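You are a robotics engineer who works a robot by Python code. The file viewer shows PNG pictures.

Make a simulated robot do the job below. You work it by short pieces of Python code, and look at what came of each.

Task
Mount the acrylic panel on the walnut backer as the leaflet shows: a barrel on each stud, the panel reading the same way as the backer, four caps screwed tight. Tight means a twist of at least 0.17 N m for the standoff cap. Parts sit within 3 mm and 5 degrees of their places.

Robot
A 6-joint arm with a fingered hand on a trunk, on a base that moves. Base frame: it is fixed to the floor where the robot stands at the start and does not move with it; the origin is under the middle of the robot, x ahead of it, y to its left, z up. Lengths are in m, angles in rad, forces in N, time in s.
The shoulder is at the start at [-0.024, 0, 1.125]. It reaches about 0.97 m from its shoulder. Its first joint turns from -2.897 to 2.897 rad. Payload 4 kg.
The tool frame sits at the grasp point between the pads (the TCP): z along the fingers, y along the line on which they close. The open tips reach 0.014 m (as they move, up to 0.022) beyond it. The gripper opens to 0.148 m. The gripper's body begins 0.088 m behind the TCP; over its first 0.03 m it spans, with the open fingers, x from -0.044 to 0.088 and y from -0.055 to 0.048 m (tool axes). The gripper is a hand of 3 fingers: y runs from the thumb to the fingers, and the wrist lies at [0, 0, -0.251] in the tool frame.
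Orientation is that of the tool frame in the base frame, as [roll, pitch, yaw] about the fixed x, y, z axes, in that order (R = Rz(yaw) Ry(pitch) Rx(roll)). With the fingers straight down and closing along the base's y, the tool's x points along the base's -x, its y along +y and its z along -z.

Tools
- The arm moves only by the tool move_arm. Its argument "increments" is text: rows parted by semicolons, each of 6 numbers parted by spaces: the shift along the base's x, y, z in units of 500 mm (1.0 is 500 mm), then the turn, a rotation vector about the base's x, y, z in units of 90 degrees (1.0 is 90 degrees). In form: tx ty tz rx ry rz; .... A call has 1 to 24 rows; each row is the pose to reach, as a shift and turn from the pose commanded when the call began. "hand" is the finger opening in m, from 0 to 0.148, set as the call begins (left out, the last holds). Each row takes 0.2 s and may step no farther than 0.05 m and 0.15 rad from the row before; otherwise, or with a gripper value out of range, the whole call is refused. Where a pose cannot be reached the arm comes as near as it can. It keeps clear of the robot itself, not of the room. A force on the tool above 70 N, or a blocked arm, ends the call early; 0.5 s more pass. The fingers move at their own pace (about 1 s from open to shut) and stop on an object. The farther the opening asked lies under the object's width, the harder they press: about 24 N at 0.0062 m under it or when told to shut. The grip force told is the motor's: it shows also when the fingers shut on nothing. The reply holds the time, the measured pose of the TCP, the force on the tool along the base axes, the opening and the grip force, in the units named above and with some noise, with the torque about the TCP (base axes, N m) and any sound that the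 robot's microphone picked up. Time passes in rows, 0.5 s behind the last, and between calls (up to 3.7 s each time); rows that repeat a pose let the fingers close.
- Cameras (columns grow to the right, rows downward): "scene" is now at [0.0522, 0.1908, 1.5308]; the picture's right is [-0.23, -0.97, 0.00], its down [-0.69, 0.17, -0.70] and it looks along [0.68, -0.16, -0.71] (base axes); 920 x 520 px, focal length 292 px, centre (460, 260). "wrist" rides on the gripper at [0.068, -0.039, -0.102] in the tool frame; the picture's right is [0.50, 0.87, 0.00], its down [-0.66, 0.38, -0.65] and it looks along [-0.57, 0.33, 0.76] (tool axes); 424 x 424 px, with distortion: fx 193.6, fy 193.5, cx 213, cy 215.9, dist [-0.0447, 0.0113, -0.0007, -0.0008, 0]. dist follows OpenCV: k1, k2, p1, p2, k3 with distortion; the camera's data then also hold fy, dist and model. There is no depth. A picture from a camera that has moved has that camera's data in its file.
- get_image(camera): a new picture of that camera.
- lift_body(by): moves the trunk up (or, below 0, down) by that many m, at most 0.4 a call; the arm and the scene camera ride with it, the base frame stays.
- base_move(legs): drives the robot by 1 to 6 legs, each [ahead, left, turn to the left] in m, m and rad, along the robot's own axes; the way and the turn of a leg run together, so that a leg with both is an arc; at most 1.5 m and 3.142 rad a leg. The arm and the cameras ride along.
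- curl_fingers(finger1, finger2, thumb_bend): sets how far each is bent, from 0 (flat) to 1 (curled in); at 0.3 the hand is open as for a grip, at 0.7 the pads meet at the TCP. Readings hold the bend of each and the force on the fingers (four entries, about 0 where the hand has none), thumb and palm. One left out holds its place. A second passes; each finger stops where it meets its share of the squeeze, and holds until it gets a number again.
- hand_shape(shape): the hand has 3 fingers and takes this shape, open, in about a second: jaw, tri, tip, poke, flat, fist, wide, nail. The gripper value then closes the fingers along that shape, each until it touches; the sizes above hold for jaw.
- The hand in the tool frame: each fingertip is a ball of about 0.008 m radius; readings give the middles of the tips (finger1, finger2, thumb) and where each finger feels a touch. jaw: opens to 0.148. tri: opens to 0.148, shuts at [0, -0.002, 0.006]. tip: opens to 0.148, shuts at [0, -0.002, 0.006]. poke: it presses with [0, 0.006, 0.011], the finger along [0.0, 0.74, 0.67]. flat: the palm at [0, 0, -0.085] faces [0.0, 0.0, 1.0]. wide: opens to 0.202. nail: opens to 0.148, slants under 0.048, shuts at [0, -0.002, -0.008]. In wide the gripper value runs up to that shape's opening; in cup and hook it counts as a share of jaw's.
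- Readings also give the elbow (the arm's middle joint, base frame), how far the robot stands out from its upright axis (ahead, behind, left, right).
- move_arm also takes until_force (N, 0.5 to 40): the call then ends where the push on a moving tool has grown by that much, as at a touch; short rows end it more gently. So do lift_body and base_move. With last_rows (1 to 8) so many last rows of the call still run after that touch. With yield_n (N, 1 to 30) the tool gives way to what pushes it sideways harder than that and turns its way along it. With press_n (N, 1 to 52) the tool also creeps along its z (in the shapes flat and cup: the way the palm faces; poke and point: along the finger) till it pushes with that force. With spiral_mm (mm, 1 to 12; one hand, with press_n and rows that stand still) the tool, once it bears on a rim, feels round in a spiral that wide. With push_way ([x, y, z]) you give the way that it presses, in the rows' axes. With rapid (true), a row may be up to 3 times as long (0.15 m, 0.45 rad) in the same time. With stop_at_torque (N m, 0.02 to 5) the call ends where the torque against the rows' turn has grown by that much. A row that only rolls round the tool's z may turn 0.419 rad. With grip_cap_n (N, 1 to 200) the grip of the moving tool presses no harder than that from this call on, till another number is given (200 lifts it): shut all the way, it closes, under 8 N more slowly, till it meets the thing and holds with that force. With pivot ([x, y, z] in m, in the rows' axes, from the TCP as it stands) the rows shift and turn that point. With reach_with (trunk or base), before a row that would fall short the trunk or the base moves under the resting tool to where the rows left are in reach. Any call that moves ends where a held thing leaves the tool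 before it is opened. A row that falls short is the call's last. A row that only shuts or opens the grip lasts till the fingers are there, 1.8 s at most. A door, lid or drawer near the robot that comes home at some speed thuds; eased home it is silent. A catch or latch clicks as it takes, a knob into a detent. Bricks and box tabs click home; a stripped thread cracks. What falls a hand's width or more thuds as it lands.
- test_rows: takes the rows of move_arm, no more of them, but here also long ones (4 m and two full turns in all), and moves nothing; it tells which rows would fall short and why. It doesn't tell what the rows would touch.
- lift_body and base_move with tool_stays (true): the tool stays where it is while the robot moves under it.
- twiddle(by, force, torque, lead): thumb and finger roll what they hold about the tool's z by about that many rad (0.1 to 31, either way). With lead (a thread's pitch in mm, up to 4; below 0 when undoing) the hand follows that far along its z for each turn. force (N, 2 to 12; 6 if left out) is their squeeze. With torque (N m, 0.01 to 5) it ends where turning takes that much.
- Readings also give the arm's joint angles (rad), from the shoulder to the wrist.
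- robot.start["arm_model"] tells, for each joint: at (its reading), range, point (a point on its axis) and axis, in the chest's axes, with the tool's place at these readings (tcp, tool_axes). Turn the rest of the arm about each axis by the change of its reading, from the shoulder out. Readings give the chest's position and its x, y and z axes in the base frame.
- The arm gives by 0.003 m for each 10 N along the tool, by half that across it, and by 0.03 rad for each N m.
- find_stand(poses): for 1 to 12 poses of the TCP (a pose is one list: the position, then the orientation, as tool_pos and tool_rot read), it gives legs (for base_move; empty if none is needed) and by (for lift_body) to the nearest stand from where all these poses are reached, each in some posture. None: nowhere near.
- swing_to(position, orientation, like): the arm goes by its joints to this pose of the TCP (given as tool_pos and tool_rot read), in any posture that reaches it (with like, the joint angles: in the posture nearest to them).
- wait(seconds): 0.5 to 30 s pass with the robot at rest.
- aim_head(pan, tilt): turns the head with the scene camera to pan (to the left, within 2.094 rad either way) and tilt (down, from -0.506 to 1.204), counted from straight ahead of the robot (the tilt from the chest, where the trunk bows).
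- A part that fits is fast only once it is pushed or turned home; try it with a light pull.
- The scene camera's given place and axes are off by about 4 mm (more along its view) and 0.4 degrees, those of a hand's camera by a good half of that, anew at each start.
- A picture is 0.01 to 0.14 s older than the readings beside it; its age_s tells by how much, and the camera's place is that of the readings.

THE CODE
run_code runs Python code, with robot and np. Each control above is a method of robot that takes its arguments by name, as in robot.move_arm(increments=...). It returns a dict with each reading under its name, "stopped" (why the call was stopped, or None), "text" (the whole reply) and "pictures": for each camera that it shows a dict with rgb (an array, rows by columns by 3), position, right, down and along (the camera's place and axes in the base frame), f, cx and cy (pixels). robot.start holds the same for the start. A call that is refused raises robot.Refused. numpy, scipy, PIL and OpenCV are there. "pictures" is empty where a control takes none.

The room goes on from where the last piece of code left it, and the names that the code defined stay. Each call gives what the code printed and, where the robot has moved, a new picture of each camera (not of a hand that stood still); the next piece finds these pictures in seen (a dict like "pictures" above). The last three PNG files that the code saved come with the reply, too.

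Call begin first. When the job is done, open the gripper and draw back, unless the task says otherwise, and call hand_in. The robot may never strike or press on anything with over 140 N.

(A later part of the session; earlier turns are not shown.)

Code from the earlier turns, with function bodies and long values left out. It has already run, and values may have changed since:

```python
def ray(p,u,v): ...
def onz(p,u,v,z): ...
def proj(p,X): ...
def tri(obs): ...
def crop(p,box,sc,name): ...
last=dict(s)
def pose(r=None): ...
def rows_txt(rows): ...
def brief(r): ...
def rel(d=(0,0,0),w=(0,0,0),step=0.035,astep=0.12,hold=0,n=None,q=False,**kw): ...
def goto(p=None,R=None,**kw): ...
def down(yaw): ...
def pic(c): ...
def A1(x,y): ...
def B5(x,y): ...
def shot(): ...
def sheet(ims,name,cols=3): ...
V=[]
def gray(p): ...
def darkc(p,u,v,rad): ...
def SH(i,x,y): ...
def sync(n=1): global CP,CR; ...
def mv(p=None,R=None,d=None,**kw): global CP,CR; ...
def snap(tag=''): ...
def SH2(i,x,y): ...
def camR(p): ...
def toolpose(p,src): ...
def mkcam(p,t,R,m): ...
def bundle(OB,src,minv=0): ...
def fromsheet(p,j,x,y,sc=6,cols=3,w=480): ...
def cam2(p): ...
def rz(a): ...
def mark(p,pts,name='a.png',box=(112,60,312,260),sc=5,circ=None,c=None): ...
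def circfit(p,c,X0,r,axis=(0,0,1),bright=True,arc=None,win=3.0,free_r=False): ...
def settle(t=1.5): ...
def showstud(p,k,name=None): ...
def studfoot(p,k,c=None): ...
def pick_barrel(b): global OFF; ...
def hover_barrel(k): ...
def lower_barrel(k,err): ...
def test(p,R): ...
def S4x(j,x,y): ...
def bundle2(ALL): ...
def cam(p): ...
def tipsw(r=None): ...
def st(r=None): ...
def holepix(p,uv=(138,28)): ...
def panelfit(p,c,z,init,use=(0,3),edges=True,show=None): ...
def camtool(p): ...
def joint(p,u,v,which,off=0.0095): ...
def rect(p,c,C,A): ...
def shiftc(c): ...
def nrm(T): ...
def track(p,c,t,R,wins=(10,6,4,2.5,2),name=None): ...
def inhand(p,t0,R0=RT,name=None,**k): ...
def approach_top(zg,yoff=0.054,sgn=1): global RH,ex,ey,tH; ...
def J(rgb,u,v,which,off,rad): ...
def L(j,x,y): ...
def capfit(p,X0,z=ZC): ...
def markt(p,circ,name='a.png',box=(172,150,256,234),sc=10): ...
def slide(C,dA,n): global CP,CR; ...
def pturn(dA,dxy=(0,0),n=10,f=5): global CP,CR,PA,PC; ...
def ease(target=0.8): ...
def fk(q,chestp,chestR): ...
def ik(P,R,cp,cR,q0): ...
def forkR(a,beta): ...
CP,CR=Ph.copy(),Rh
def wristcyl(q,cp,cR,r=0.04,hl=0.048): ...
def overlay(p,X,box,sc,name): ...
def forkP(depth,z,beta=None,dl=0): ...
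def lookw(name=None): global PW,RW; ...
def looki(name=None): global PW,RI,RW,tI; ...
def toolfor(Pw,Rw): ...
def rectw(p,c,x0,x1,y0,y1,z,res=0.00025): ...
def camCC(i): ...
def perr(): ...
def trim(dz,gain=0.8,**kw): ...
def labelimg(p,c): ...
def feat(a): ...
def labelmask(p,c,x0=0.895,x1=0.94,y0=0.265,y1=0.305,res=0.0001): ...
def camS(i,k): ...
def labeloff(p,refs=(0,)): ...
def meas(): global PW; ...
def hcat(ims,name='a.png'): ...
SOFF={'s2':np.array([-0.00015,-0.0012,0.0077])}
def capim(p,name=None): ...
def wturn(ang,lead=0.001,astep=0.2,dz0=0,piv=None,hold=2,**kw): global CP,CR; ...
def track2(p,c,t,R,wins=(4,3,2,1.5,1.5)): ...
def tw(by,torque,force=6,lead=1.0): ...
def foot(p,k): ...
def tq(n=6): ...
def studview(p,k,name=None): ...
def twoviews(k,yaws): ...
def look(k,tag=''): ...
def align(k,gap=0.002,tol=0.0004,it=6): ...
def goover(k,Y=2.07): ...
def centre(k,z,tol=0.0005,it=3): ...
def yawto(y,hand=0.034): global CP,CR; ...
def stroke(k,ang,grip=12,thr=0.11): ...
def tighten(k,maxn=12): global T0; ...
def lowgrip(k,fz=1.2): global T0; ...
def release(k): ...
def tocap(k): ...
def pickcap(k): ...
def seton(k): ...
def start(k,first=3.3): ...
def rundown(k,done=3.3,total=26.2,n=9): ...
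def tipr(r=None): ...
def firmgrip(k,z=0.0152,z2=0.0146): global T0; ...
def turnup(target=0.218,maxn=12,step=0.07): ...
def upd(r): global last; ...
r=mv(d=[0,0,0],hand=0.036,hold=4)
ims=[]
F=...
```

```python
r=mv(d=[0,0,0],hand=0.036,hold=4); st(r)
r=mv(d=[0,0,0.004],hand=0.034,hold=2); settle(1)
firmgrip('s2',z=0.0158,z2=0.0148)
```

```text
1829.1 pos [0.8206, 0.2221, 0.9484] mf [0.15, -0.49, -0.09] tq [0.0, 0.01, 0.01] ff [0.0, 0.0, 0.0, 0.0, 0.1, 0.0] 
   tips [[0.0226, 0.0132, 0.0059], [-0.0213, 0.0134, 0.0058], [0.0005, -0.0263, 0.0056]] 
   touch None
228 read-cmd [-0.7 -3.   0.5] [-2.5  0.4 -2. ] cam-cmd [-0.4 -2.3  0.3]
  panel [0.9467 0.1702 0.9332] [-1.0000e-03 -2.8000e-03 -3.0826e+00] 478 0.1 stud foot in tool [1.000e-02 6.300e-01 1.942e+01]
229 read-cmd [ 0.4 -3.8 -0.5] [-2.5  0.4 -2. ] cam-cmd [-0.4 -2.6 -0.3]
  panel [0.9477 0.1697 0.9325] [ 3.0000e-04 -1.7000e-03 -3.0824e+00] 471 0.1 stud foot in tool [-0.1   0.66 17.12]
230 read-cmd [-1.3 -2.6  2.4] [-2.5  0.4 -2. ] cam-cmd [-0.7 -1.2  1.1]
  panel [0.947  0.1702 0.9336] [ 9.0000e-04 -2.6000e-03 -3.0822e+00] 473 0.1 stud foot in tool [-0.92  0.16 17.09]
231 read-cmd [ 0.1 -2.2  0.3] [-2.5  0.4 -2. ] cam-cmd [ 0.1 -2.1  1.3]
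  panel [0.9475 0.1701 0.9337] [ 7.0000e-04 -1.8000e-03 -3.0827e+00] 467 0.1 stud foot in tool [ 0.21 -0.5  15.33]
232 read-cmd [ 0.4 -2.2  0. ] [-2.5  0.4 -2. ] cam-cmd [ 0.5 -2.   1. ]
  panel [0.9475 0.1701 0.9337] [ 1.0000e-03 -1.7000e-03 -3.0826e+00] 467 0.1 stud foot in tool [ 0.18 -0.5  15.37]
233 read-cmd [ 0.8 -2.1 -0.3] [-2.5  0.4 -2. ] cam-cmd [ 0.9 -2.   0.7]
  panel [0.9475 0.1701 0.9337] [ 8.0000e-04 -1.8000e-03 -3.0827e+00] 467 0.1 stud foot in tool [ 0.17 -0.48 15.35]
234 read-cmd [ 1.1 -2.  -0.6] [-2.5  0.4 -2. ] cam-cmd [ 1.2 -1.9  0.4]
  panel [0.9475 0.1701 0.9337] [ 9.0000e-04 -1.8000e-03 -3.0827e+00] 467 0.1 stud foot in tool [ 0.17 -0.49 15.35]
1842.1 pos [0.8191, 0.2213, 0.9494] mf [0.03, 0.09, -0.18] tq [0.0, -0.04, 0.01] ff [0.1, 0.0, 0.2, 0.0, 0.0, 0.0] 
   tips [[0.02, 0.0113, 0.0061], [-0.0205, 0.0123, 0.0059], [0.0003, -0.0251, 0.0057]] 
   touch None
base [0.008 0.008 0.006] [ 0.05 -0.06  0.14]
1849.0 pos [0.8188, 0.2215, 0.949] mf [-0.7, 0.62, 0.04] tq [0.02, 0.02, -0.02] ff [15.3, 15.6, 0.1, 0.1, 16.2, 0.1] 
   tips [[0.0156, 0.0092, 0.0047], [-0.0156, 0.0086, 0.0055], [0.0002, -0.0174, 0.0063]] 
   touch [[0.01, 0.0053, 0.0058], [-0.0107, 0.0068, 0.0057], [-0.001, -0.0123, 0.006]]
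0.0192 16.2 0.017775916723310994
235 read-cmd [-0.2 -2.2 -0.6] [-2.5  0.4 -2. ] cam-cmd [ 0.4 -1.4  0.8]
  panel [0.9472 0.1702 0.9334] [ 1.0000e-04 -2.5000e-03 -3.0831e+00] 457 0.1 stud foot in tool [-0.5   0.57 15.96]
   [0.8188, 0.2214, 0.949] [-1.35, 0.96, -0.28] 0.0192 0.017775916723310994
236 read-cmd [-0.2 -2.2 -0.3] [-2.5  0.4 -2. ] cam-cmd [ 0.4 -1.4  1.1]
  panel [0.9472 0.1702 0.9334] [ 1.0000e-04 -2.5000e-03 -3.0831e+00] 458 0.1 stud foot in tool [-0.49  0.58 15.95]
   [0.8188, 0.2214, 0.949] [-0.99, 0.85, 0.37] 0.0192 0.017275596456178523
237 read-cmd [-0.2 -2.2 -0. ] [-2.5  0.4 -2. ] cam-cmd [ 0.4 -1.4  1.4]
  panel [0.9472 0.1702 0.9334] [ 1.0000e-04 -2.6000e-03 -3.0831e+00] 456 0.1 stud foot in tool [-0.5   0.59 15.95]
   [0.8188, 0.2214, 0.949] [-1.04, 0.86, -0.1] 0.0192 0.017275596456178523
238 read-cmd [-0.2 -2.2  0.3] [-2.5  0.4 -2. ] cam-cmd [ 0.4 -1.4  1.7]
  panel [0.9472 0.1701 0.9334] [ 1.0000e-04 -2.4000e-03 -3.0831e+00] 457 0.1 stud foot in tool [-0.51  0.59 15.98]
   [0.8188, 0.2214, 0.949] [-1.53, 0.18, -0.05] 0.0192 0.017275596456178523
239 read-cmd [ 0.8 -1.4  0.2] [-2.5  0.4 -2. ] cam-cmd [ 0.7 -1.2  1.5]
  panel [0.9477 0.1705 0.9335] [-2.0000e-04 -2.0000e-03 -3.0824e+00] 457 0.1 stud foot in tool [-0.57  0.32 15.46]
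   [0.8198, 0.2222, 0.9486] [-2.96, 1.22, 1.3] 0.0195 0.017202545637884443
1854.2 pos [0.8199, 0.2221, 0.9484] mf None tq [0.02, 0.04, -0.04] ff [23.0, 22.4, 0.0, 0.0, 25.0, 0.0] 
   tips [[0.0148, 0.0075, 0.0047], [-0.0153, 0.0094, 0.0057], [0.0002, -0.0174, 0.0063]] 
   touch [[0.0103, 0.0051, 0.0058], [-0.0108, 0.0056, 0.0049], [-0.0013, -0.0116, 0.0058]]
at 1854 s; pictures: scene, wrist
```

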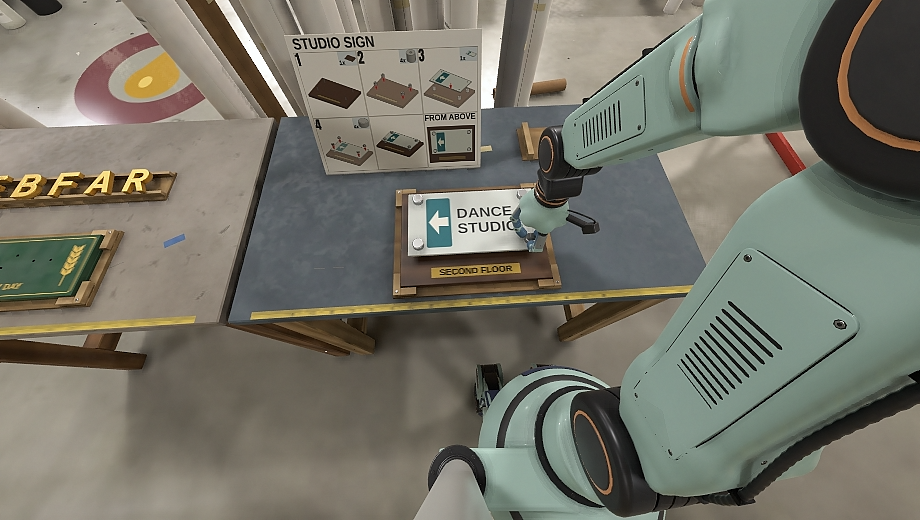

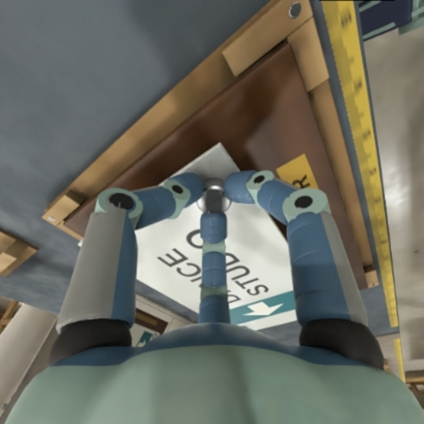

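```python
r=settle(0.6); F=foot(snap(),'s2'); st()
if F[2]>0.0149 and last['mean force'][2]<2.5:
    mv(d=[0,0,-0.0004],hold=1); settle(0.5); F=foot(snap(),'s2'); st()
print(tipr())
if tipr()>0.0158: ok=turnup(target=0.215,step=0.06)
r=mv(d=[0,0,0],hand=0.036,hold=4); st(r)
```

```text
240 read-cmd [ 0.9 -1.5  0.3] [-2.5  0.4 -2. ] cam-cmd [ 0.4 -1.   0.6]
  panel [0.9473 0.1707 0.9329] [ 2.0000e-04 -3.0000e-03 -3.0834e+00] 453 0.1 stud foot in tool [-0.33  0.37 15.22]
1855.3 pos [0.8199, 0.2221, 0.9484] mf [-3.32, 2.55, 2.46] tq [0.01, 0.03, -0.08] ff [23.2, 22.3, 0.0, 0.0, 25.1, 0.1] 
   tips [[0.0148, 0.0075, 0.0047], [-0.0153, 0.0094, 0.0057], [0.0002, -0.0174, 0.0063]] 
   touch [[0.011, 0.0064, 0.0064], [-0.011, 0.0065, 0.0051], [-0.0015, -0.0119, 0.0059]]
241 read-cmd [ 0.6 -1.6  0.6] [-1.5 -1.5 -2. ] cam-cmd [-0.  -1.2  0.8]
  panel [0.9473 0.1706 0.9329] [ 1.0000e-04 -2.6000e-03 -3.0836e+00] 455 0.1 stud foot in tool [-0.35  0.65 15.1 ]
1856.9 pos [0.8196, 0.222, 0.9483] mf [-1.25, 2.8, 2.77] tq [0.06, 0.01, -0.05] ff [24.0, 23.5, 0.1, 0.0, 24.4, 0.1] 
   tips [[0.0137, 0.008, 0.0044], [-0.0153, 0.0094, 0.0057], [-0.0005, -0.0157, 0.0048]] 
   touch [[0.0102, 0.0063, 0.0064], [-0.0105, 0.0069, 0.0045], [-0.0011, -0.0115, 0.005]]
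0.016512501469184895
1857.8 [0.82, 0.2219, 0.9485] [3.141, 0.001, 2.005] F [-3.5, -0.2, 0.6] None tq [0.01, 0.01, 0.01] ff [23.4, 21.8, 0.1, 0.0, 25.3, 0.0] ["joints allow a turn about the tool's z of: [4.887, -1.047]"]
0    tq [-0.012  0.028  0.036] [-3.03  0.5   0.1 ] 0.0172 [0.005, 0.0042, 0.0046]
1860.5 [0.82, 0.2217, 0.9484] [3.137, 0.005, 1.952] F [-0.9, 1.0, -0.4] None tq [-0.07, 0.01, 0.12] ff [23.1, 23.0, 0.0, 0.0, 24.1, 0.1] ["joints allow a turn about the tool's z of: [4.712, -1.222]"]
1    tq [-0.018  0.028  0.109] [-2.93  0.61  0.34] 0.0171 [0.0049, 0.0051, 0.0048]
1863.0 [0.8199, 0.2219, 0.9481] [3.138, 0.002, 1.895] F [-0.9, 0.1, 2.1] None tq [0.0, 0.03, 0.17] ff [21.9, 24.7, 0.0, 0.1, 24.6, 0.0] ["joints allow a turn about the tool's z of: [4.712, -1.222]"]
2    tq [-0.01  -0.     0.146] [-1.14 -0.04  2.24] 0.0171 [0.0051, 0.0059, 0.0056]
1865.5 [0.82, 0.2219, 0.9483] [3.138, 0.002, 1.835] F [-2.1, 2.0, -0.3] None tq [0.01, 0.05, 0.15] ff [22.3, 24.2, 0.1, 0.1, 24.4, 0.0] ["joints allow a turn about the tool's z of: [4.712, -1.222]"]
3    tq [-0.002  0.042  0.136] [-2.54  1.71  0.6 ] 0.0171 [0.0051, 0.0048, 0.0049]
1868.0 [0.8201, 0.2219, 0.9483] [3.14, 0.002, 1.778] F [-2.9, 1.6, 0.9] None tq [0.04, 0.07, 0.13] ff [22.3, 23.4, 0.1, 0.1, 24.5, 0.0] ["joints allow a turn about the tool's z of: [4.538, -1.396]"]
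4    tq [-0.018  0.045  0.161] [-3.28  1.86  0.91] 0.0171 [0.0048, 0.0048, 0.0047]
1870.5 [0.8189, 0.2215, 0.9484] [-3.141, -0.001, 1.718] F [-0.7, 2.7, 3.8] None tq [0.0, -0.02, 0.2] ff [23.0, 24.7, 0.0, 0.0, 22.8, 0.0] ["joints allow a turn about the tool's z of: [4.538, -1.396]"]
5    tq [ 0.015 -0.     0.186] [-0.46  1.97  3.16] 0.0171 [0.0057, 0.0052, 0.0054]
1873.2 [0.8189, 0.2217, 0.9484] [-3.141, 0.002, 1.656] F [0.3, 0.9, 2.9] None tq [-0.01, 0.03, 0.19] ff [22.0, 25.5, 0.0, 0.0, 23.0, 0.1] ["joints allow a turn about the tool's z of: [4.538, -1.396]"]
6    tq [-0.01  -0.012  0.204] [-0.31  0.12  3.08] 0.0171 [0.0056, 0.0053, 0.0055]
1875.8 [0.819, 0.2217, 0.9484] [-3.141, 0.003, 1.599] F [0.0, 0.8, 3.8] None tq [-0.03, 0.02, 0.2] ff [21.2, 24.8, 0.0, 0.1, 23.9, 0.0] ["joints allow a turn about the tool's z of: [4.363, -1.571]"]
7    tq [-0.012  0.01   0.194] [ 0.14 -0.1   2.86] 0.0174 [0.0051, 0.0053, 0.0059]
1878.8 [0.8193, 0.221, 0.9486] [-3.14, 0.006, 1.533] F [3.6, -0.8, 0.8] None tq [0.02, 0.01, 0.15] ff [22.1, 22.3, 0.0, 0.1, 24.1, 0.0] ["joints allow a turn about the tool's z of: [4.363, -1.571]"]
8    tq [ 0.01  -0.012  0.146] [ 2.84 -0.86  0.26] 0.0172 [0.0048, 0.0056, 0.0049]
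1881.3 [0.8194, 0.2203, 0.9479] [-3.141, 0.005, 1.477] F [3.2, -0.8, 0.0] None tq [-0.02, 0.01, 0.16] ff [22.4, 22.0, 0.1, 0.1, 25.0, 0.1] ["joints allow a turn about the tool's z of: [4.189, -1.571]"]
9    tq [0.002 0.032 0.109] [-2.33  2.16  1.04] 0.0127 [0.0054, 0.0026, 0.0038]
BAD GRIP
1885.7 pos [0.8157, 0.2241, 0.9484] mf [-2.38, 2.27, 2.57] tq [0.01, 0.0, -0.02] ff [0.1, 0.0, 0.0, 0.1, 0.1, 0.0] 
   tips [[0.0223, 0.0133, 0.0061], [-0.0229, 0.0132, 0.0056], [-0.0003, -0.0252, 0.0055]] 
   touch None
at 1886 s; pictures: scene, wrist
```

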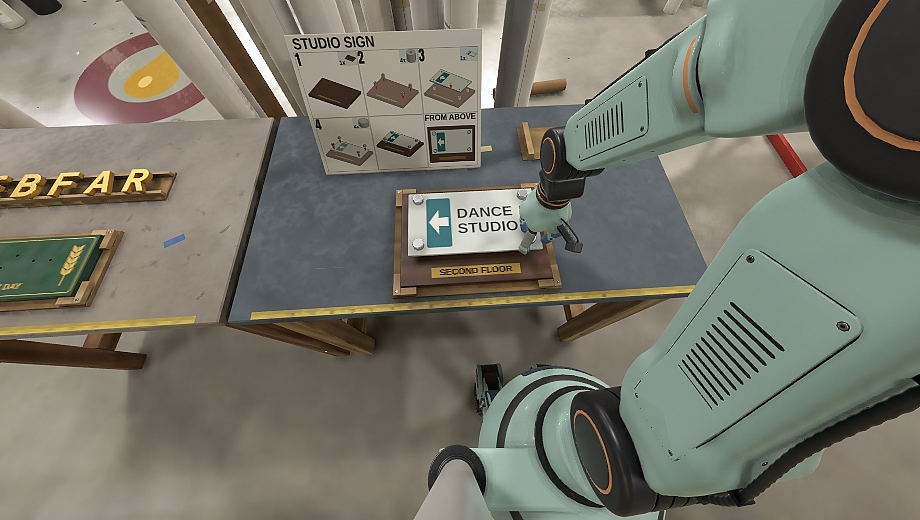

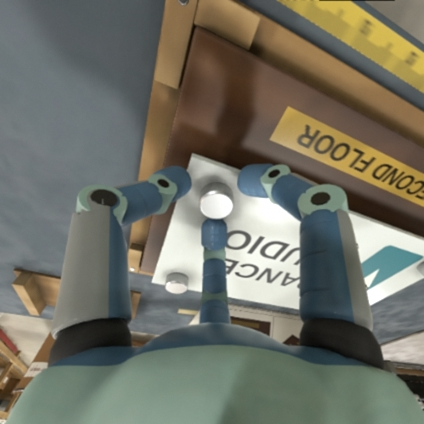

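```python
r=mv(d=[0,0,0.005],hand=0.036,hold=3); st(r)
sync(2); yawto(2.3); settle(1)
F=foot(snap(),'s2'); CT=F*[1,1,1]; capim(V[-1],'a.png')
firmgrip('s2',z=0.0155,z2=0.0148)
```

```text
1886.6 pos [0.8186, 0.221, 0.9541] mf [-0.06, 0.26, 0.03] tq [0.03, -0.02, 0.0] ff [0.0, 0.1, 0.0, 0.1, 0.1, 0.0] 
   tips [[0.0223, 0.0133, 0.0061], [-0.0229, 0.0132, 0.0056], [-0.0003, -0.0252, 0.0055]] 
   touch None
242 read-cmd [ 1.1  0.8 -0.8] [ 3.1 -3.4 -3. ] cam-cmd [ 0.6  1.2 -0.6]
  panel [0.947  0.1705 0.9332] [ 2.5000e-03 -2.4000e-03 -3.0817e+00] 461 0.1 stud foot in tool [-0.33 -0.56 20.1 ]
243 read-cmd [ 1.1  0.8 -0.8] [ 3.1 -3.4 -3. ] cam-cmd [ 0.6  1.2 -0.6]
  panel [0.947  0.1705 0.9332] [ 2.4000e-03 -2.4000e-03 -3.0816e+00] 461 0.1 stud foot in tool [-0.31 -0.58 20.08]
244 read-cmd [ 1.4  1.1 -1.9] [ 3.1 -3.4 -3. ] cam-cmd [ 1.5  0.8 -0.9]
  panel [0.9479 0.17   0.9329] [ 1.4000e-03 -2.7000e-03 -3.0828e+00] 437 0.1 stud foot in tool [-0.64 -0.04 16.38]
245 read-cmd [ 1.1  1.7 -1.7] [ 3.1 -3.4 -3. ] cam-cmd [ 1.1  1.2 -1.2]
  panel [0.9469 0.1709 0.9334] [ 2.1000e-03 -1.9000e-03 -3.0828e+00] 431 0.1 stud foot in tool [ 0.71 -0.13 15.46]
246 read-cmd [ 1.5  1.4 -1.7] [ 3.1 -3.4 -3. ] cam-cmd [ 1.5  0.9 -1.2]
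  panel [0.9469 0.1709 0.9333] [ 2.1000e-03 -1.8000e-03 -3.0829e+00] 431 0.1 stud foot in tool [ 0.71 -0.12 15.48]
247 read-cmd [ 0.8 -0.3 -0.4] [ 3.1 -3.4 -3. ] cam-cmd [ 2.   0.1 -0.8]
  panel [0.947  0.1698 0.934 ] [ 1.3000e-03 -2.8000e-03 -3.0816e+00] 434 0.1 stud foot in tool [-0.06 -0.08 15.46]
1898.4 pos [0.8188, 0.2206, 0.95] mf [0.19, -0.08, 0.17] tq [0.05, -0.02, 0.01] ff [0.0, 0.0, 0.1, 0.0, 0.0, 0.0] 
   tips [[0.0221, 0.0131, 0.0062], [-0.0217, 0.0129, 0.0058], [0.0005, -0.0248, 0.0064]] 
   touch None
base [ 0.001 -0.006  0.001] [ 0.03  0.02 -0.11]
1905.2 pos [0.8185, 0.2206, 0.9496] mf [-0.95, 0.29, -0.11] tq [-0.01, 0.0, -0.03] ff [20.0, 20.9, 0.0, 0.0, 21.1, 0.1] 
   tips [[0.013, 0.0072, 0.0046], [-0.0136, 0.0073, 0.0055], [-0.0004, -0.0152, 0.0052]] 
   touch [[0.0114, 0.0064, 0.0051], [-0.0108, 0.0059, 0.0061], [0.0003, -0.0116, 0.0055]]
0.0194 23.9 0.01516284549376073
Traceback (most recent call last):
  File "code147", line 5, in <module>
    firmgrip('s2',z=0.0155,z2=0.0148)
    ~~~~~~~~^^^^^^^^^^^^^^^^^^^^^^^^^
  File "code135", line 16, in firmgrip
    assert tipr()>0.0158
           ^^^^^^^^^^^^^
AssertionError
at 1905 s; pictures: scene, wrist, a.png
```

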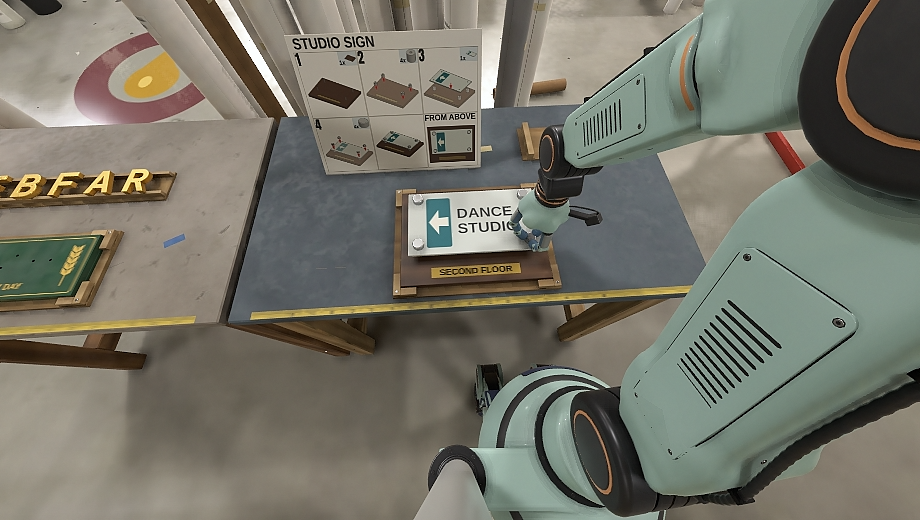

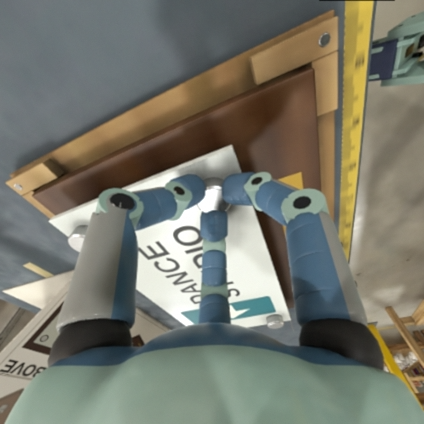

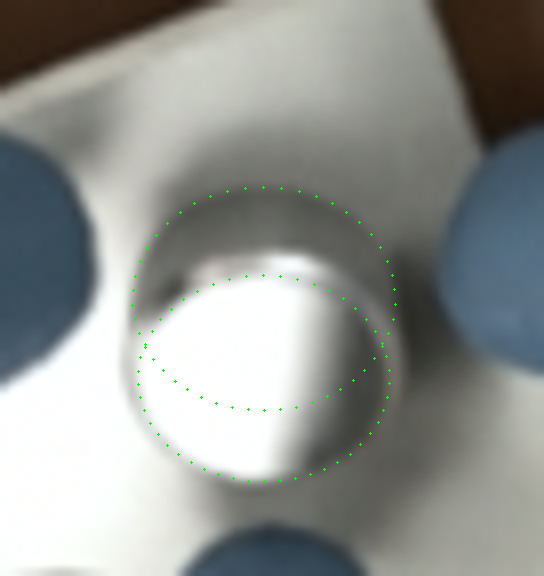

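```python
r=mv(d=[0,0,0],hand=0.034,hold=4); r=settle(1); st(r)
F=foot(snap(),'s2')
if F[2]>0.0153: mv(d=[0,0,-0.0005],hold=1); settle(0.5); F=foot(snap(),'s2'); st()
for g in (9,14,19,200):
    r=mv(d=[0,0,0],hand=0,grip_cap_n=g,hold=3); r=settle(0.7); print(g,r['finger_gap'],r['finger forces'],r['mean force'],round(tipr(),4))
F=foot(snap(),'s2'); st()
```

```text
1908.0 pos [0.8188, 0.2206, 0.9499] mf [-0.04, 0.0, -0.31] tq [0.0, 0.0, 0.0] ff [0.1, 0.0, 0.0, 0.0, 0.0, 0.0] 
   tips [[0.0223, 0.0132, 0.0062], [-0.0207, 0.0121, 0.0063], [-0.0006, -0.0247, 0.0057]] 
   touch None
248 read-cmd [ 0.9 -0.3 -0.4] [ 2.3 -4.1 -5. ] cam-cmd [ 2.   0.1 -0.8]
  panel [0.9471 0.1697 0.934 ] [ 2.0000e-03 -2.2000e-03 -3.0822e+00] 434 0.1 stud foot in tool [-0.2  -0.09 15.58]
249 read-cmd [ 0.7 -0.3 -0.3] [ 1.6 -3.3 -5. ] cam-cmd [ 2.   0.2 -0.7]
  panel [0.9469 0.1697 0.934 ] [ 1.2000e-03 -2.6000e-03 -3.0827e+00] 432 0.1 stud foot in tool [-0.09  0.05 14.98]
1910.0 pos [0.8186, 0.2206, 0.9495] mf [-0.6, -0.05, 1.82] tq [-0.05, 0.06, 0.0] ff [0.0, 0.0, 0.0, 0.1, 0.0, 0.0] 
   tips [[0.0223, 0.0132, 0.0062], [-0.021, 0.0139, 0.0053], [-0.0006, -0.0247, 0.0057]] 
   touch None
9 0.0157 [4.3, 5.0, 0.0, 0.0, 5.2, 0.0] [-1.09, -0.7, 2.37] 0.0152
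14 0.0154 [8.4, 8.5, 0.1, 0.0, 9.2, 0.0] [-1.08, -0.46, 1.97] 0.0143
19 0.0153 [11.6, 11.5, 0.0, 0.0, 12.2, 0.0] [-0.76, -0.12, 0.19] 0.0143
200 0.0153 [13.8, 14.6, 0.0, 0.1, 14.6, 0.0] [-0.7, -0.18, 0.49] 0.0143
250 read-cmd [ 1.1  0.6 -2.1] [ 2.3 -4.1 -5. ] cam-cmd [ 0.4  0.  -2.1]
  panel [0.9465 0.17   0.9328] [ 2.7000e-03 -2.7000e-03 -3.0843e+00] 424 0.1 stud foot in tool [-0.1   0.26 14.74]
1917.4 pos [0.819, 0.2215, 0.9477] mf [-0.88, 0.24, 0.35] tq [0.02, 0.03, 0.03] ff [13.8, 14.6, 0.1, 0.0, 14.7, 0.0] 
   tips [[0.0133, 0.0053, 0.0039], [-0.0122, 0.0074, 0.0051], [-0.0004, -0.0143, 0.0063]] 
   touch [[0.0123, 0.0048, 0.0069], [-0.0095, 0.0071, 0.007], [0.0004, -0.012, 0.0061]]
at 1917 s; pictures: scene, wrist
```

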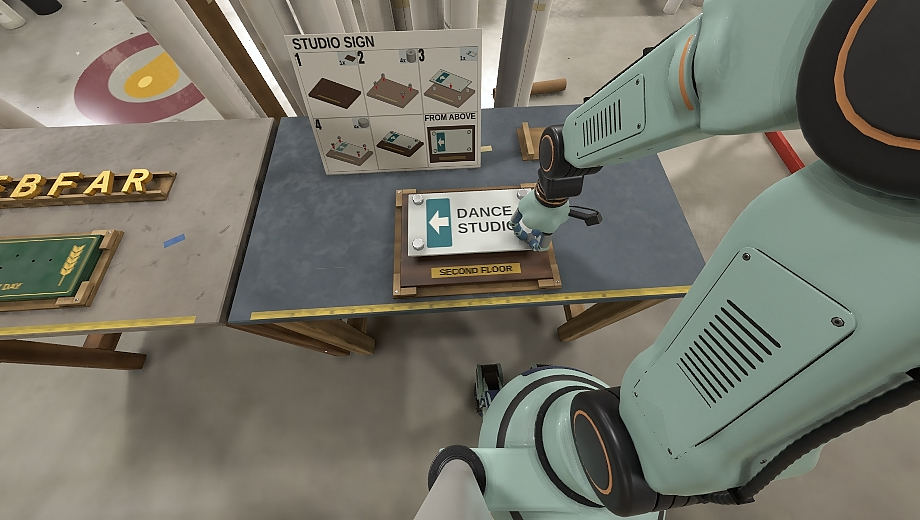

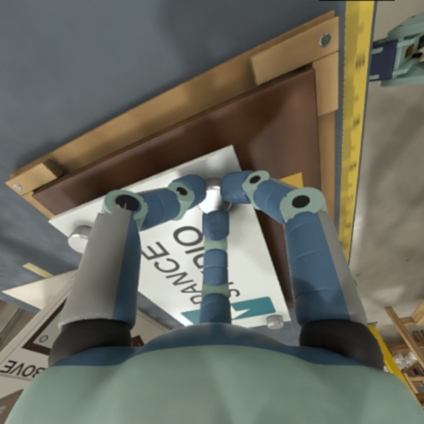

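```python
r=mv(d=[0,0,0],hand=0.036,hold=4)
r=mv(d=[0,0,0.03],step=0.008,hold=1)
r=upd(robot.hand_shape(shape='jaw')); r=mv(d=[0,0,0],hand=0.034,hold=6); st(r)
yawto(2.07); settle(0.7)
F=foot(snap(),'s2'); mv(d=CR.apply(F-[0,0,0.0185]),step=0.005,hold=1); settle(1)
for i in range(6):
    F=foot(snap(),'s2'); d=F-[0,0,0.016]
    if np.linalg.norm(d[:2])<0.0007 and -0.0003<d[2]<0.0004: break
    mv(d=CR.apply(d*0.7),hold=1); settle(0.5)
st()
T0,F0,s=tq(8); print('base',T0.round(3),F0.round(2))
for g in (10,200):
    r=mv(d=[0,0,0],hand=0,grip_cap_n=g,hold=4); r=settle(1); print(g,r['finger_gap'],r['finger forces'],r['mean force'],round(tipr(),4))
F=foot(snap(),'s2'); st()
```

```text
1925.0 pos [0.8197, 0.2212, 0.978] mf [0.03, 0.0, 0.04] tq [-0.01, -0.01, -0.01] ff [0.0, 0.1, 0.1, 0.1, 0.0, 0.1] 
   tips [[0.0206, 0.0123, 0.0055], [-0.0211, 0.0122, 0.0053], [-0.0004, -0.0251, 0.0054]] 
   touch None
251 read-cmd [ 1.8  0.2 -1.8] [ 2.2 -4.  -5. ] cam-cmd [ 1.7  0.1 -1.3]
  panel [0.9471 0.1697 0.9325] [ 4.0000e-04 -2.7000e-03 -3.0821e+00] 541 0.1 stud foot in tool [-3.000e-02 -4.200e-01  4.545e+01]
252 read-cmd [-0.1  1.2 -1.8] [ 2.2 -4.  -5. ] cam-cmd [ 0.3  0.4 -1.2]
  panel [0.9467 0.17   0.9335] [ 2.000e-04 -2.000e-03 -3.082e+00] 473 0.1 stud foot in tool [-0.89  0.98 17.71]
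253 read-cmd [-0.1  1.7 -0.9] [ 2.2 -4.  -5. ] cam-cmd [ 0.4  2.1 -2.6]
  panel [0.9475 0.1707 0.933 ] [ 6.0000e-04 -2.5000e-03 -3.0829e+00] 469 0.1 stud foot in tool [-0.82  0.98 16.69]
254 read-cmd [ 0.5  2.4 -2.5] [ 2.2 -4.  -5. ] cam-cmd [-0.1  1.6 -1.9]
  panel [0.9475 0.1707 0.9332] [-1.0000e-04 -1.1000e-03 -3.0826e+00] 468 0.1 stud foot in tool [-0.39  0.11 15.77]
1933.0 pos [0.8198, 0.2227, 0.9487] mf [0.12, -0.04, -0.15] tq [0.02, -0.01, -0.01] ff [0.0, 0.0, 0.0, 0.1, 0.0, 0.0] 
   tips [[0.0206, 0.0123, 0.0055], [-0.0211, 0.0122, 0.0053], [-0.0004, -0.0251, 0.0054]] 
   touch None
base [ 0.004 -0.001  0.009] [ 0.02 -0.14  0.15]
10 0.0222 [8.4, 8.4, 0.1, 0.1, 8.7, 0.0] [-0.38, -0.14, 0.1] 0.0175
200 0.0229 [20.3, 20.7, 0.0, 0.1, 22.4, 0.0] [-1.5, -0.12, -0.01] 0.0166
255 read-cmd [ 0.3  1.4 -3.6] [ 2.6 -2.7 -3. ] cam-cmd [-0.4  1.4 -2.4]
  panel [0.9476 0.1702 0.9329] [-1.000e-04 -1.900e-03 -3.083e+00] 455 0.1 stud foot in tool [-0.45  0.47 15.14]
1942.3 pos [0.8196, 0.2217, 0.9476] mf [-1.58, 0.24, -0.2] tq [-0.01, 0.05, 0.07] ff [20.5, 20.5, 0.0, 0.0, 22.4, 0.0] 
   tips [[0.0136, 0.0083, 0.0053], [-0.0149, 0.0088, 0.0046], [0.0002, -0.0167, 0.0048]] 
   touch [[0.0103, 0.006, 0.0046], [-0.0112, 0.0055, 0.0053], [-0.0001, -0.012, 0.0044]]
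at 1942 s; pictures: scene, wrist
```

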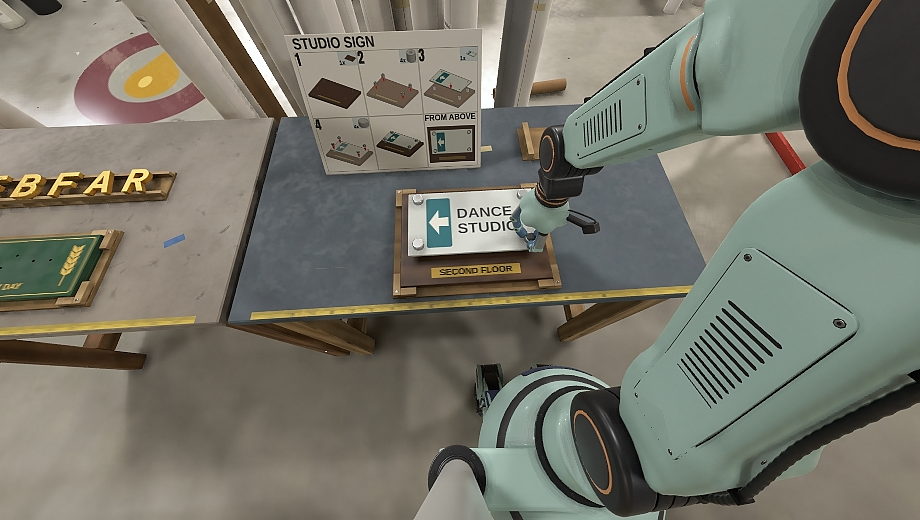

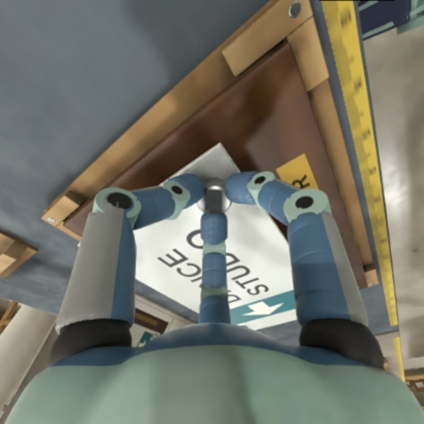

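```python
mv(d=[0,0,-0.0003],hold=1)
for i in range(8):
    r=wturn(0.06,lead=0,piv=np.zeros(3),hold=1)
    T,Fo,s=tq(3); print(i,'   tq',(T-T0).round(3),Fo.round(2),round(tipr(),4),[round(x[2],4) if x else None for x in (last.get('touch') or [])])
    if Fo[2]>5.5 or tipr()<0.0152 or np.linalg.norm(Fo[:2])>8: print('BAD GRIP'); break
    if (T-T0)[2]>0.225:
        T,Fo,s=tq(6); print('HOLD',(T-T0).round(3),Fo.round(2)); 
        if (T-T0)[2]>0.21: break
r=mv(d=[0,0,0],hand=0.036,hold=4); st(r)
```

```text
1943.4 [0.8203, 0.2212, 0.9484] [3.136, -0.003, 2.009] F [-0.4, -0.1, 0.0] None tq [0.02, 0.03, 0.13] ff [20.8, 19.5, 0.0, 0.0, 21.6, 0.1] ["joints allow a turn about the tool's z of: [4.887, -1.047]"]
0    tq [-0.007  0.008  0.091] [-0.01  0.3   0.15] 0.0171 [0.0049, 0.0049, 0.0052]
1945.3 [0.8206, 0.221, 0.9484] [3.139, -0.001, 1.951] F [1.3, 0.5, -0.3] None tq [0.0, -0.01, 0.16] ff [21.9, 19.3, 0.0, 0.0, 21.7, 0.0] ["joints allow a turn about the tool's z of: [4.712, -1.222]"]
1    tq [-0.01   0.008  0.088] [ 0.05 -0.46  5.32] 0.0159 [0.0079, 0.0091, 0.0089]
1947.4 [0.819, 0.2208, 0.9523] [-3.141, 0.002, 1.894] F [-1.6, -1.6, 8.7] None tq [-0.06, 0.02, 0.06] ff [5.6, 2.9, 0.1, 0.1, 5.4, 0.0] ["joints allow a turn about the tool's z of: [4.712, -1.222]"]
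2    tq [0.016 0.058 0.028] [-2.71 -0.32  8.64] 0.0166 [0.0087, 0.0089, 0.0094]
BAD GRIP
1952.0 pos [0.8194, 0.2219, 0.9547] mf [-0.02, -0.01, 0.61] tq [-0.02, -0.03, 0.0] ff [0.0, 0.0, 0.1, 0.0, 0.0, 0.0] 
   tips [[0.0223, 0.0134, 0.0063], [-0.0221, 0.0114, 0.0048], [0.0, -0.0245, 0.0052]] 
   touch None
at 1952 s; pictures: scene, wrist
```

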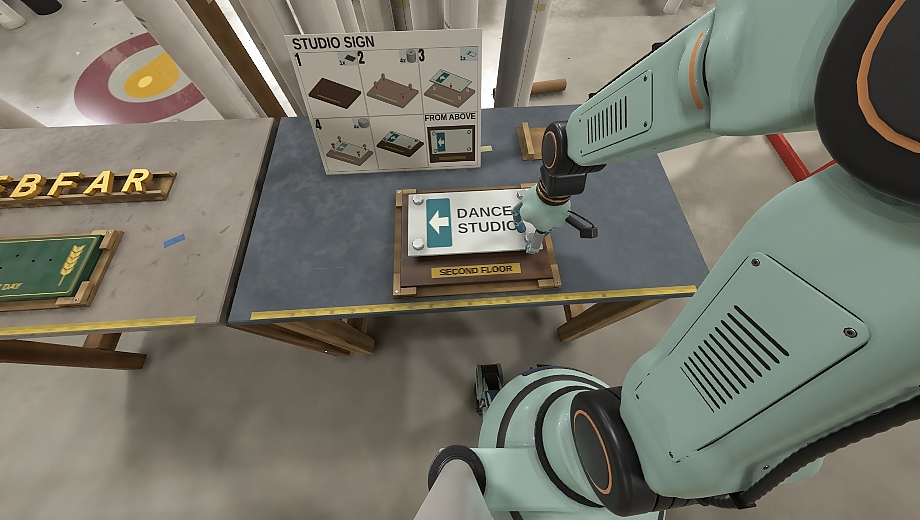

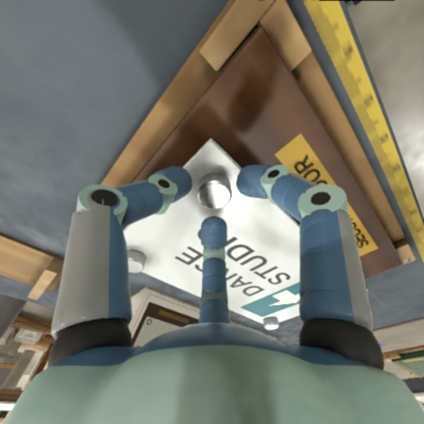

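```python
r=mv(d=[0,0,0.005],hand=0.034,hold=2); yawto(2.07); settle(0.7)
def grip3(k,z=0.0158):
    global T0
    for i in range(7):
        F=foot(snap(),k); d=F-[0,0,z]
        if np.linalg.norm(d[:2])<0.0007 and -0.0004<d[2]<0.0004: break
        mv(d=CR.apply(d*0.7),hold=1); settle(0.5)
    st()
    T0,F0,s=tq(8); print('base',T0.round(3),F0.round(2))
    for g in (10,200):
        r=mv(d=[0,0,0],hand=0,grip_cap_n=g,hold=4); r=settle(1); print(g,r['finger_gap'],r['finger forces'],r['mean force'],round(tipr(),4))
    if tipr()<0.0158: return False
    for i in range(10):
        mv(d=[0,0,-0.0003],hold=1); F=foot(snap(),k); print('  ',last['tool_pos'],last['mean force'],round(tipr(),4))
        if last['mean force'][2]>1.5 or F[2]<0.0143: break
    st(); return tipr()>0.0158
print(grip3('s2'))
```

```text
256 read-cmd [ 0.9  1.1 -1. ] [ -1.2 -10.4  -2. ] cam-cmd [ 0.5  0.3 -1.1]
  panel [0.9473 0.17   0.9332] [-0.0000e+00 -2.7000e-03 -3.0825e+00] 492 0.1 stud foot in tool [ 0.71 -0.49 21.59]
257 read-cmd [ 0.5  0.7 -1.1] [ -1.2 -10.4  -2. ] cam-cmd [-1.9  1.3 -1.4]
  panel [0.9465 0.1706 0.933 ] [ 5.0000e-04 -2.1000e-03 -3.0823e+00] 479 0.1 stud foot in tool [ 0.2   0.46 17.65]
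258 read-cmd [ 1.4  2.3 -0.9] [ -1.2 -10.4  -2. ] cam-cmd [ 0.5  0.3 -0.9]
  panel [0.9479 0.1703 0.9335] [ 2.0000e-04 -1.6000e-03 -3.0828e+00] 477 0.1 stud foot in tool [-0.32 -0.43 16.32]
259 read-cmd [ 1.5  2.7 -0.5] [ -1.2 -10.4  -2. ] cam-cmd [ 0.7  0.7 -0.5]
  panel [0.9479 0.1703 0.9335] [ 2.0000e-04 -1.6000e-03 -3.0826e+00] 477 0.1 stud foot in tool [-0.35 -0.42 16.33]
260 read-cmd [-0.2  1.7 -0.8] [ -1.2 -10.4  -2. ] cam-cmd [-0.3  0.7 -0.7]
  panel [0.9463 0.1705 0.9328] [ 5.0000e-04 -1.8000e-03 -3.0826e+00] 475 0.1 stud foot in tool [ 0.59  0.03 16.35]
261 read-cmd [ 0.2  0.8 -0.5] [ -1.2 -10.4  -2. ] cam-cmd [-1.1 -0.8 -1.3]
  panel [0.9471 0.1696 0.9335] [ 1.2000e-03 -7.0000e-04 -3.0823e+00] 470 0.1 stud foot in tool [ 0.1   0.94 15.36]
262 read-cmd [ 0.4 -0.  -0.6] [ -1.2 -10.4  -2. ] cam-cmd [-0.8  1.1 -1. ]
  panel [0.9468 0.1696 0.9338] [ 1.1000e-03 -1.3000e-03 -3.0821e+00] 473 0.1 stud foot in tool [-0.3  -0.46 15.36]
1964.9 pos [0.8195, 0.2209, 0.9491] mf [-0.01, -0.2, 0.02] tq [0.03, 0.02, 0.0] ff [0.0, 0.1, 0.1, 0.1, 0.0, 0.0] 
   tips [[0.0215, 0.0119, 0.0061], [-0.0207, 0.0121, 0.0055], [0.0, -0.0245, 0.0052]] 
   touch None
base [-0.002  0.012 -0.   ] [-0.17 -0.07 -0.06]
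10 0.0183 [6.0, 6.6, 0.1, 0.0, 7.0, 0.1] [-0.49, -0.67, -0.18] 0.0165
200 0.0173 [14.0, 14.9, 0.0, 0.1, 14.9, 0.0] [-0.78, -1.21, -0.07] 0.0161
263 read-cmd [ 0.4 -0.1 -0.8] [ -1.2 -10.4  -2. ] cam-cmd [-0.9  1.  -1.2]
  panel [0.9469 0.1696 0.9337] [ 1.1000e-03 -1.5000e-03 -3.0825e+00] 464 0.1 stud foot in tool [-9.000e-02  1.000e-02  1.519e+01]
   [0.8193, 0.2205, 0.9489] [0.07, -0.65, -0.06] 0.0151
264 read-cmd [-0.4 -0.3 -1.2] [ -1.2 -10.4  -2. ] cam-cmd [ 0.4 -0.2 -1.8]
  panel [0.9469 0.1691 0.9332] [-3.0000e-04 -2.6000e-03 -3.0833e+00] 464 0.1 stud foot in tool [1.500e-01 1.000e-02 1.455e+01]
   [0.8185, 0.2203, 0.9482] [-0.27, -0.66, 1.36] 0.0154
265 read-cmd [-0.4 -0.3 -0.9] [ -1.2 -10.4  -2. ] cam-cmd [ 0.4 -0.2 -1.5]
  panel [0.9469 0.1691 0.9332] [-5.0000e-04 -2.5000e-03 -3.0832e+00] 465 0.1 stud foot in tool [1.300e-01 1.000e-02 1.456e+01]
   [0.8185, 0.2203, 0.9482] [-0.09, -0.65, 1.64] 0.0154
1977.0 pos [0.8185, 0.2203, 0.9482] mf [-0.09, -0.65, 1.64] tq [-0.01, -0.03, 0.03] ff [15.3, 17.3, 0.0, 0.0, 16.5, 0.0] 
   tips [[0.014, 0.0083, 0.0048], [-0.0127, 0.0078, 0.0048], [-0.0003, -0.0149, 0.0046]] 
   touch [[0.011, 0.0057, 0.0053], [-0.0094, 0.0058, 0.0057], [-0.0002, -0.0128, 0.0048]]
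False
at 1977 s; pictures: scene, wrist
```

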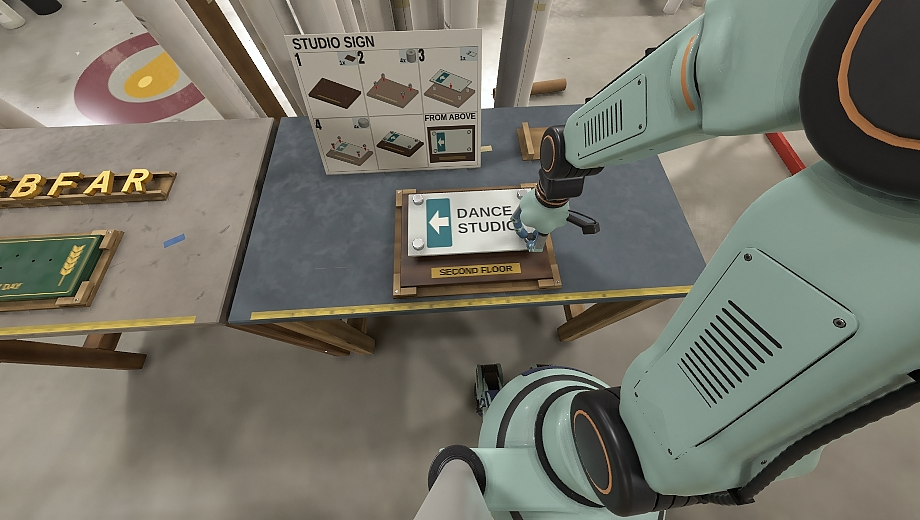

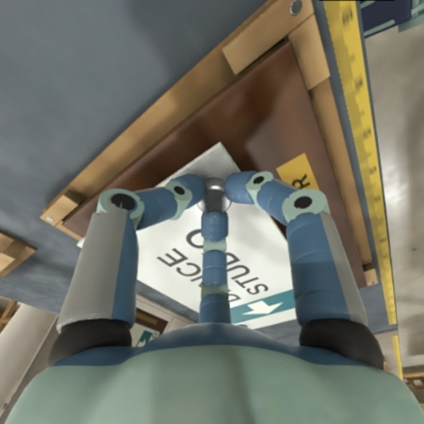

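```python
r=mv(d=[0,0,0],hand=0,grip_cap_n=200,hold=6); r=settle(1.5); st(r); print(r['gripper_force'],r['finger_gap'],tipr())
for i in range(7):
    r=wturn(0.05,lead=0,piv=np.zeros(3),hold=1)
    T,Fo,s=tq(3); print(i,'   tq',(T-T0).round(3),Fo.round(2),round(tipr(),4),[round(x[2],4) if x else None for x in (last.get('touch') or [])])
    if Fo[2]>5 or tipr()<0.0140 or np.linalg.norm(Fo[:2])>7: print('BAD GRIP'); break
    if (T-T0)[2]>0.22:
        T,Fo,s=tq(6); print('HOLD',(T-T0).round(3),Fo.round(2)); 
        if (T-T0)[2]>0.21: break
r=mv(d=[0,0,0],hand=0.036,hold=4); st(r)
```

```text
1980.4 pos [0.8183, 0.2203, 0.9484] mf [-0.68, -0.96, 2.05] tq [0.02, -0.03, 0.04] ff [18.1, 20.0, 0.1, 0.0, 19.8, 0.0] 
   tips [[0.0139, 0.0096, 0.0046], [-0.0127, 0.0078, 0.0048], [-0.0003, -0.0149, 0.0046]] 
   touch [[0.0113, 0.0069, 0.0061], [-0.01, 0.0074, 0.0057], [0.0002, -0.0119, 0.0053]]
24.7 0.0177 0.015558166666344185
1981.3 [0.8183, 0.22, 0.9483] [3.138, -0.001, 2.023] F [0.2, 0.6, 3.9] None tq [0.01, 0.04, 0.05] ff [23.2, 22.9, 0.0, 0.1, 23.9, 0.0] ["joints allow a turn about the tool's z of: [4.887, -1.047]"]
0    tq [ 0.029 -0.006  0.08 ] [ 0.07 -0.97  3.88] 0.0153 [0.0057, 0.0052, 0.0053]
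1983.7 [0.8183, 0.2199, 0.9487] [3.137, -0.002, 1.976] F [-0.5, -0.4, 1.2] None tq [0.07, -0.01, 0.15] ff [22.7, 22.6, 0.0, 0.1, 24.7, 0.1] ["joints allow a turn about the tool's z of: [4.712, -1.222]"]
1    tq [ 0.056 -0.002  0.153] [ 0.6  -0.68  1.54] 0.0157 [0.0065, 0.0047, 0.0045]
1986.1 [0.8191, 0.2205, 0.9487] [3.139, -0.005, 1.928] F [0.1, -0.5, 4.0] None tq [0.07, 0.03, 0.17] ff [21.8, 22.0, 0.0, 0.0, 25.0, 0.0] ["joints allow a turn about the tool's z of: [4.712, -1.222]"]
2    tq [0.046 0.034 0.19 ] [ 0.48 -0.48  3.03] 0.0157 [0.0055, 0.0054, 0.0049]
1988.5 [0.8191, 0.2206, 0.9487] [3.135, -0.001, 1.872] F [0.5, -0.5, 2.0] None tq [0.07, 0.02, 0.21] ff [22.4, 22.9, 0.0, 0.1, 26.0, 0.0] ["joints allow a turn about the tool's z of: [4.712, -1.222]"]
3    tq [0.039 0.014 0.183] [0.83 0.28 3.01] 0.0155 [0.0057, 0.0051, 0.0046]
1991.0 [0.8189, 0.2207, 0.9488] [3.136, 0.001, 1.824] F [2.9, 1.6, 3.6] None tq [0.04, 0.0, 0.21] ff [21.8, 23.0, 0.1, 0.1, 24.3, 0.0] ["joints allow a turn about the tool's z of: [4.712, -1.222]"]
4    tq [0.062 0.038 0.203] [2.78 0.11 3.1 ] 0.0156 [0.006, 0.0049, 0.004]
1993.4 [0.819, 0.2205, 0.949] [3.139, -0.003, 1.774] F [0.6, 0.0, 3.0] None tq [0.04, 0.03, 0.19] ff [22.9, 20.8, 0.0, 0.0, 23.8, 0.0] ["joints allow a turn about the tool's z of: [4.538, -1.396]"]
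5    tq [0.059 0.031 0.153] [-0.03 -1.02  3.11] 0.0158 [0.0061, 0.005, 0.0052]
1995.8 [0.8192, 0.2191, 0.948] [3.138, -0.004, 1.714] F [0.6, -3.4, 2.8] None tq [0.08, -0.08, 0.1] ff [24.4, 21.5, 0.0, 0.0, 21.0, 0.1] ["joints allow a turn about the tool's z of: [4.538, -1.396]"]
6    tq [ 0.079 -0.022  0.097] [-0.   -2.73  3.46] 0.0152 [0.0055, 0.0047, 0.0055]
1999.7 pos [0.8191, 0.219, 0.9482] mf [0.28, -0.23, 3.05] tq [-0.03, -0.01, -0.03] ff [0.0, 0.0, 0.1, 0.0, 0.1, 0.0] 
   tips [[0.0231, 0.0132, 0.0067], [-0.0215, 0.0132, 0.0068], [-0.0003, -0.0259, 0.0062]] 
   touch None
at 2000 s; pictures: scene, wrist
```

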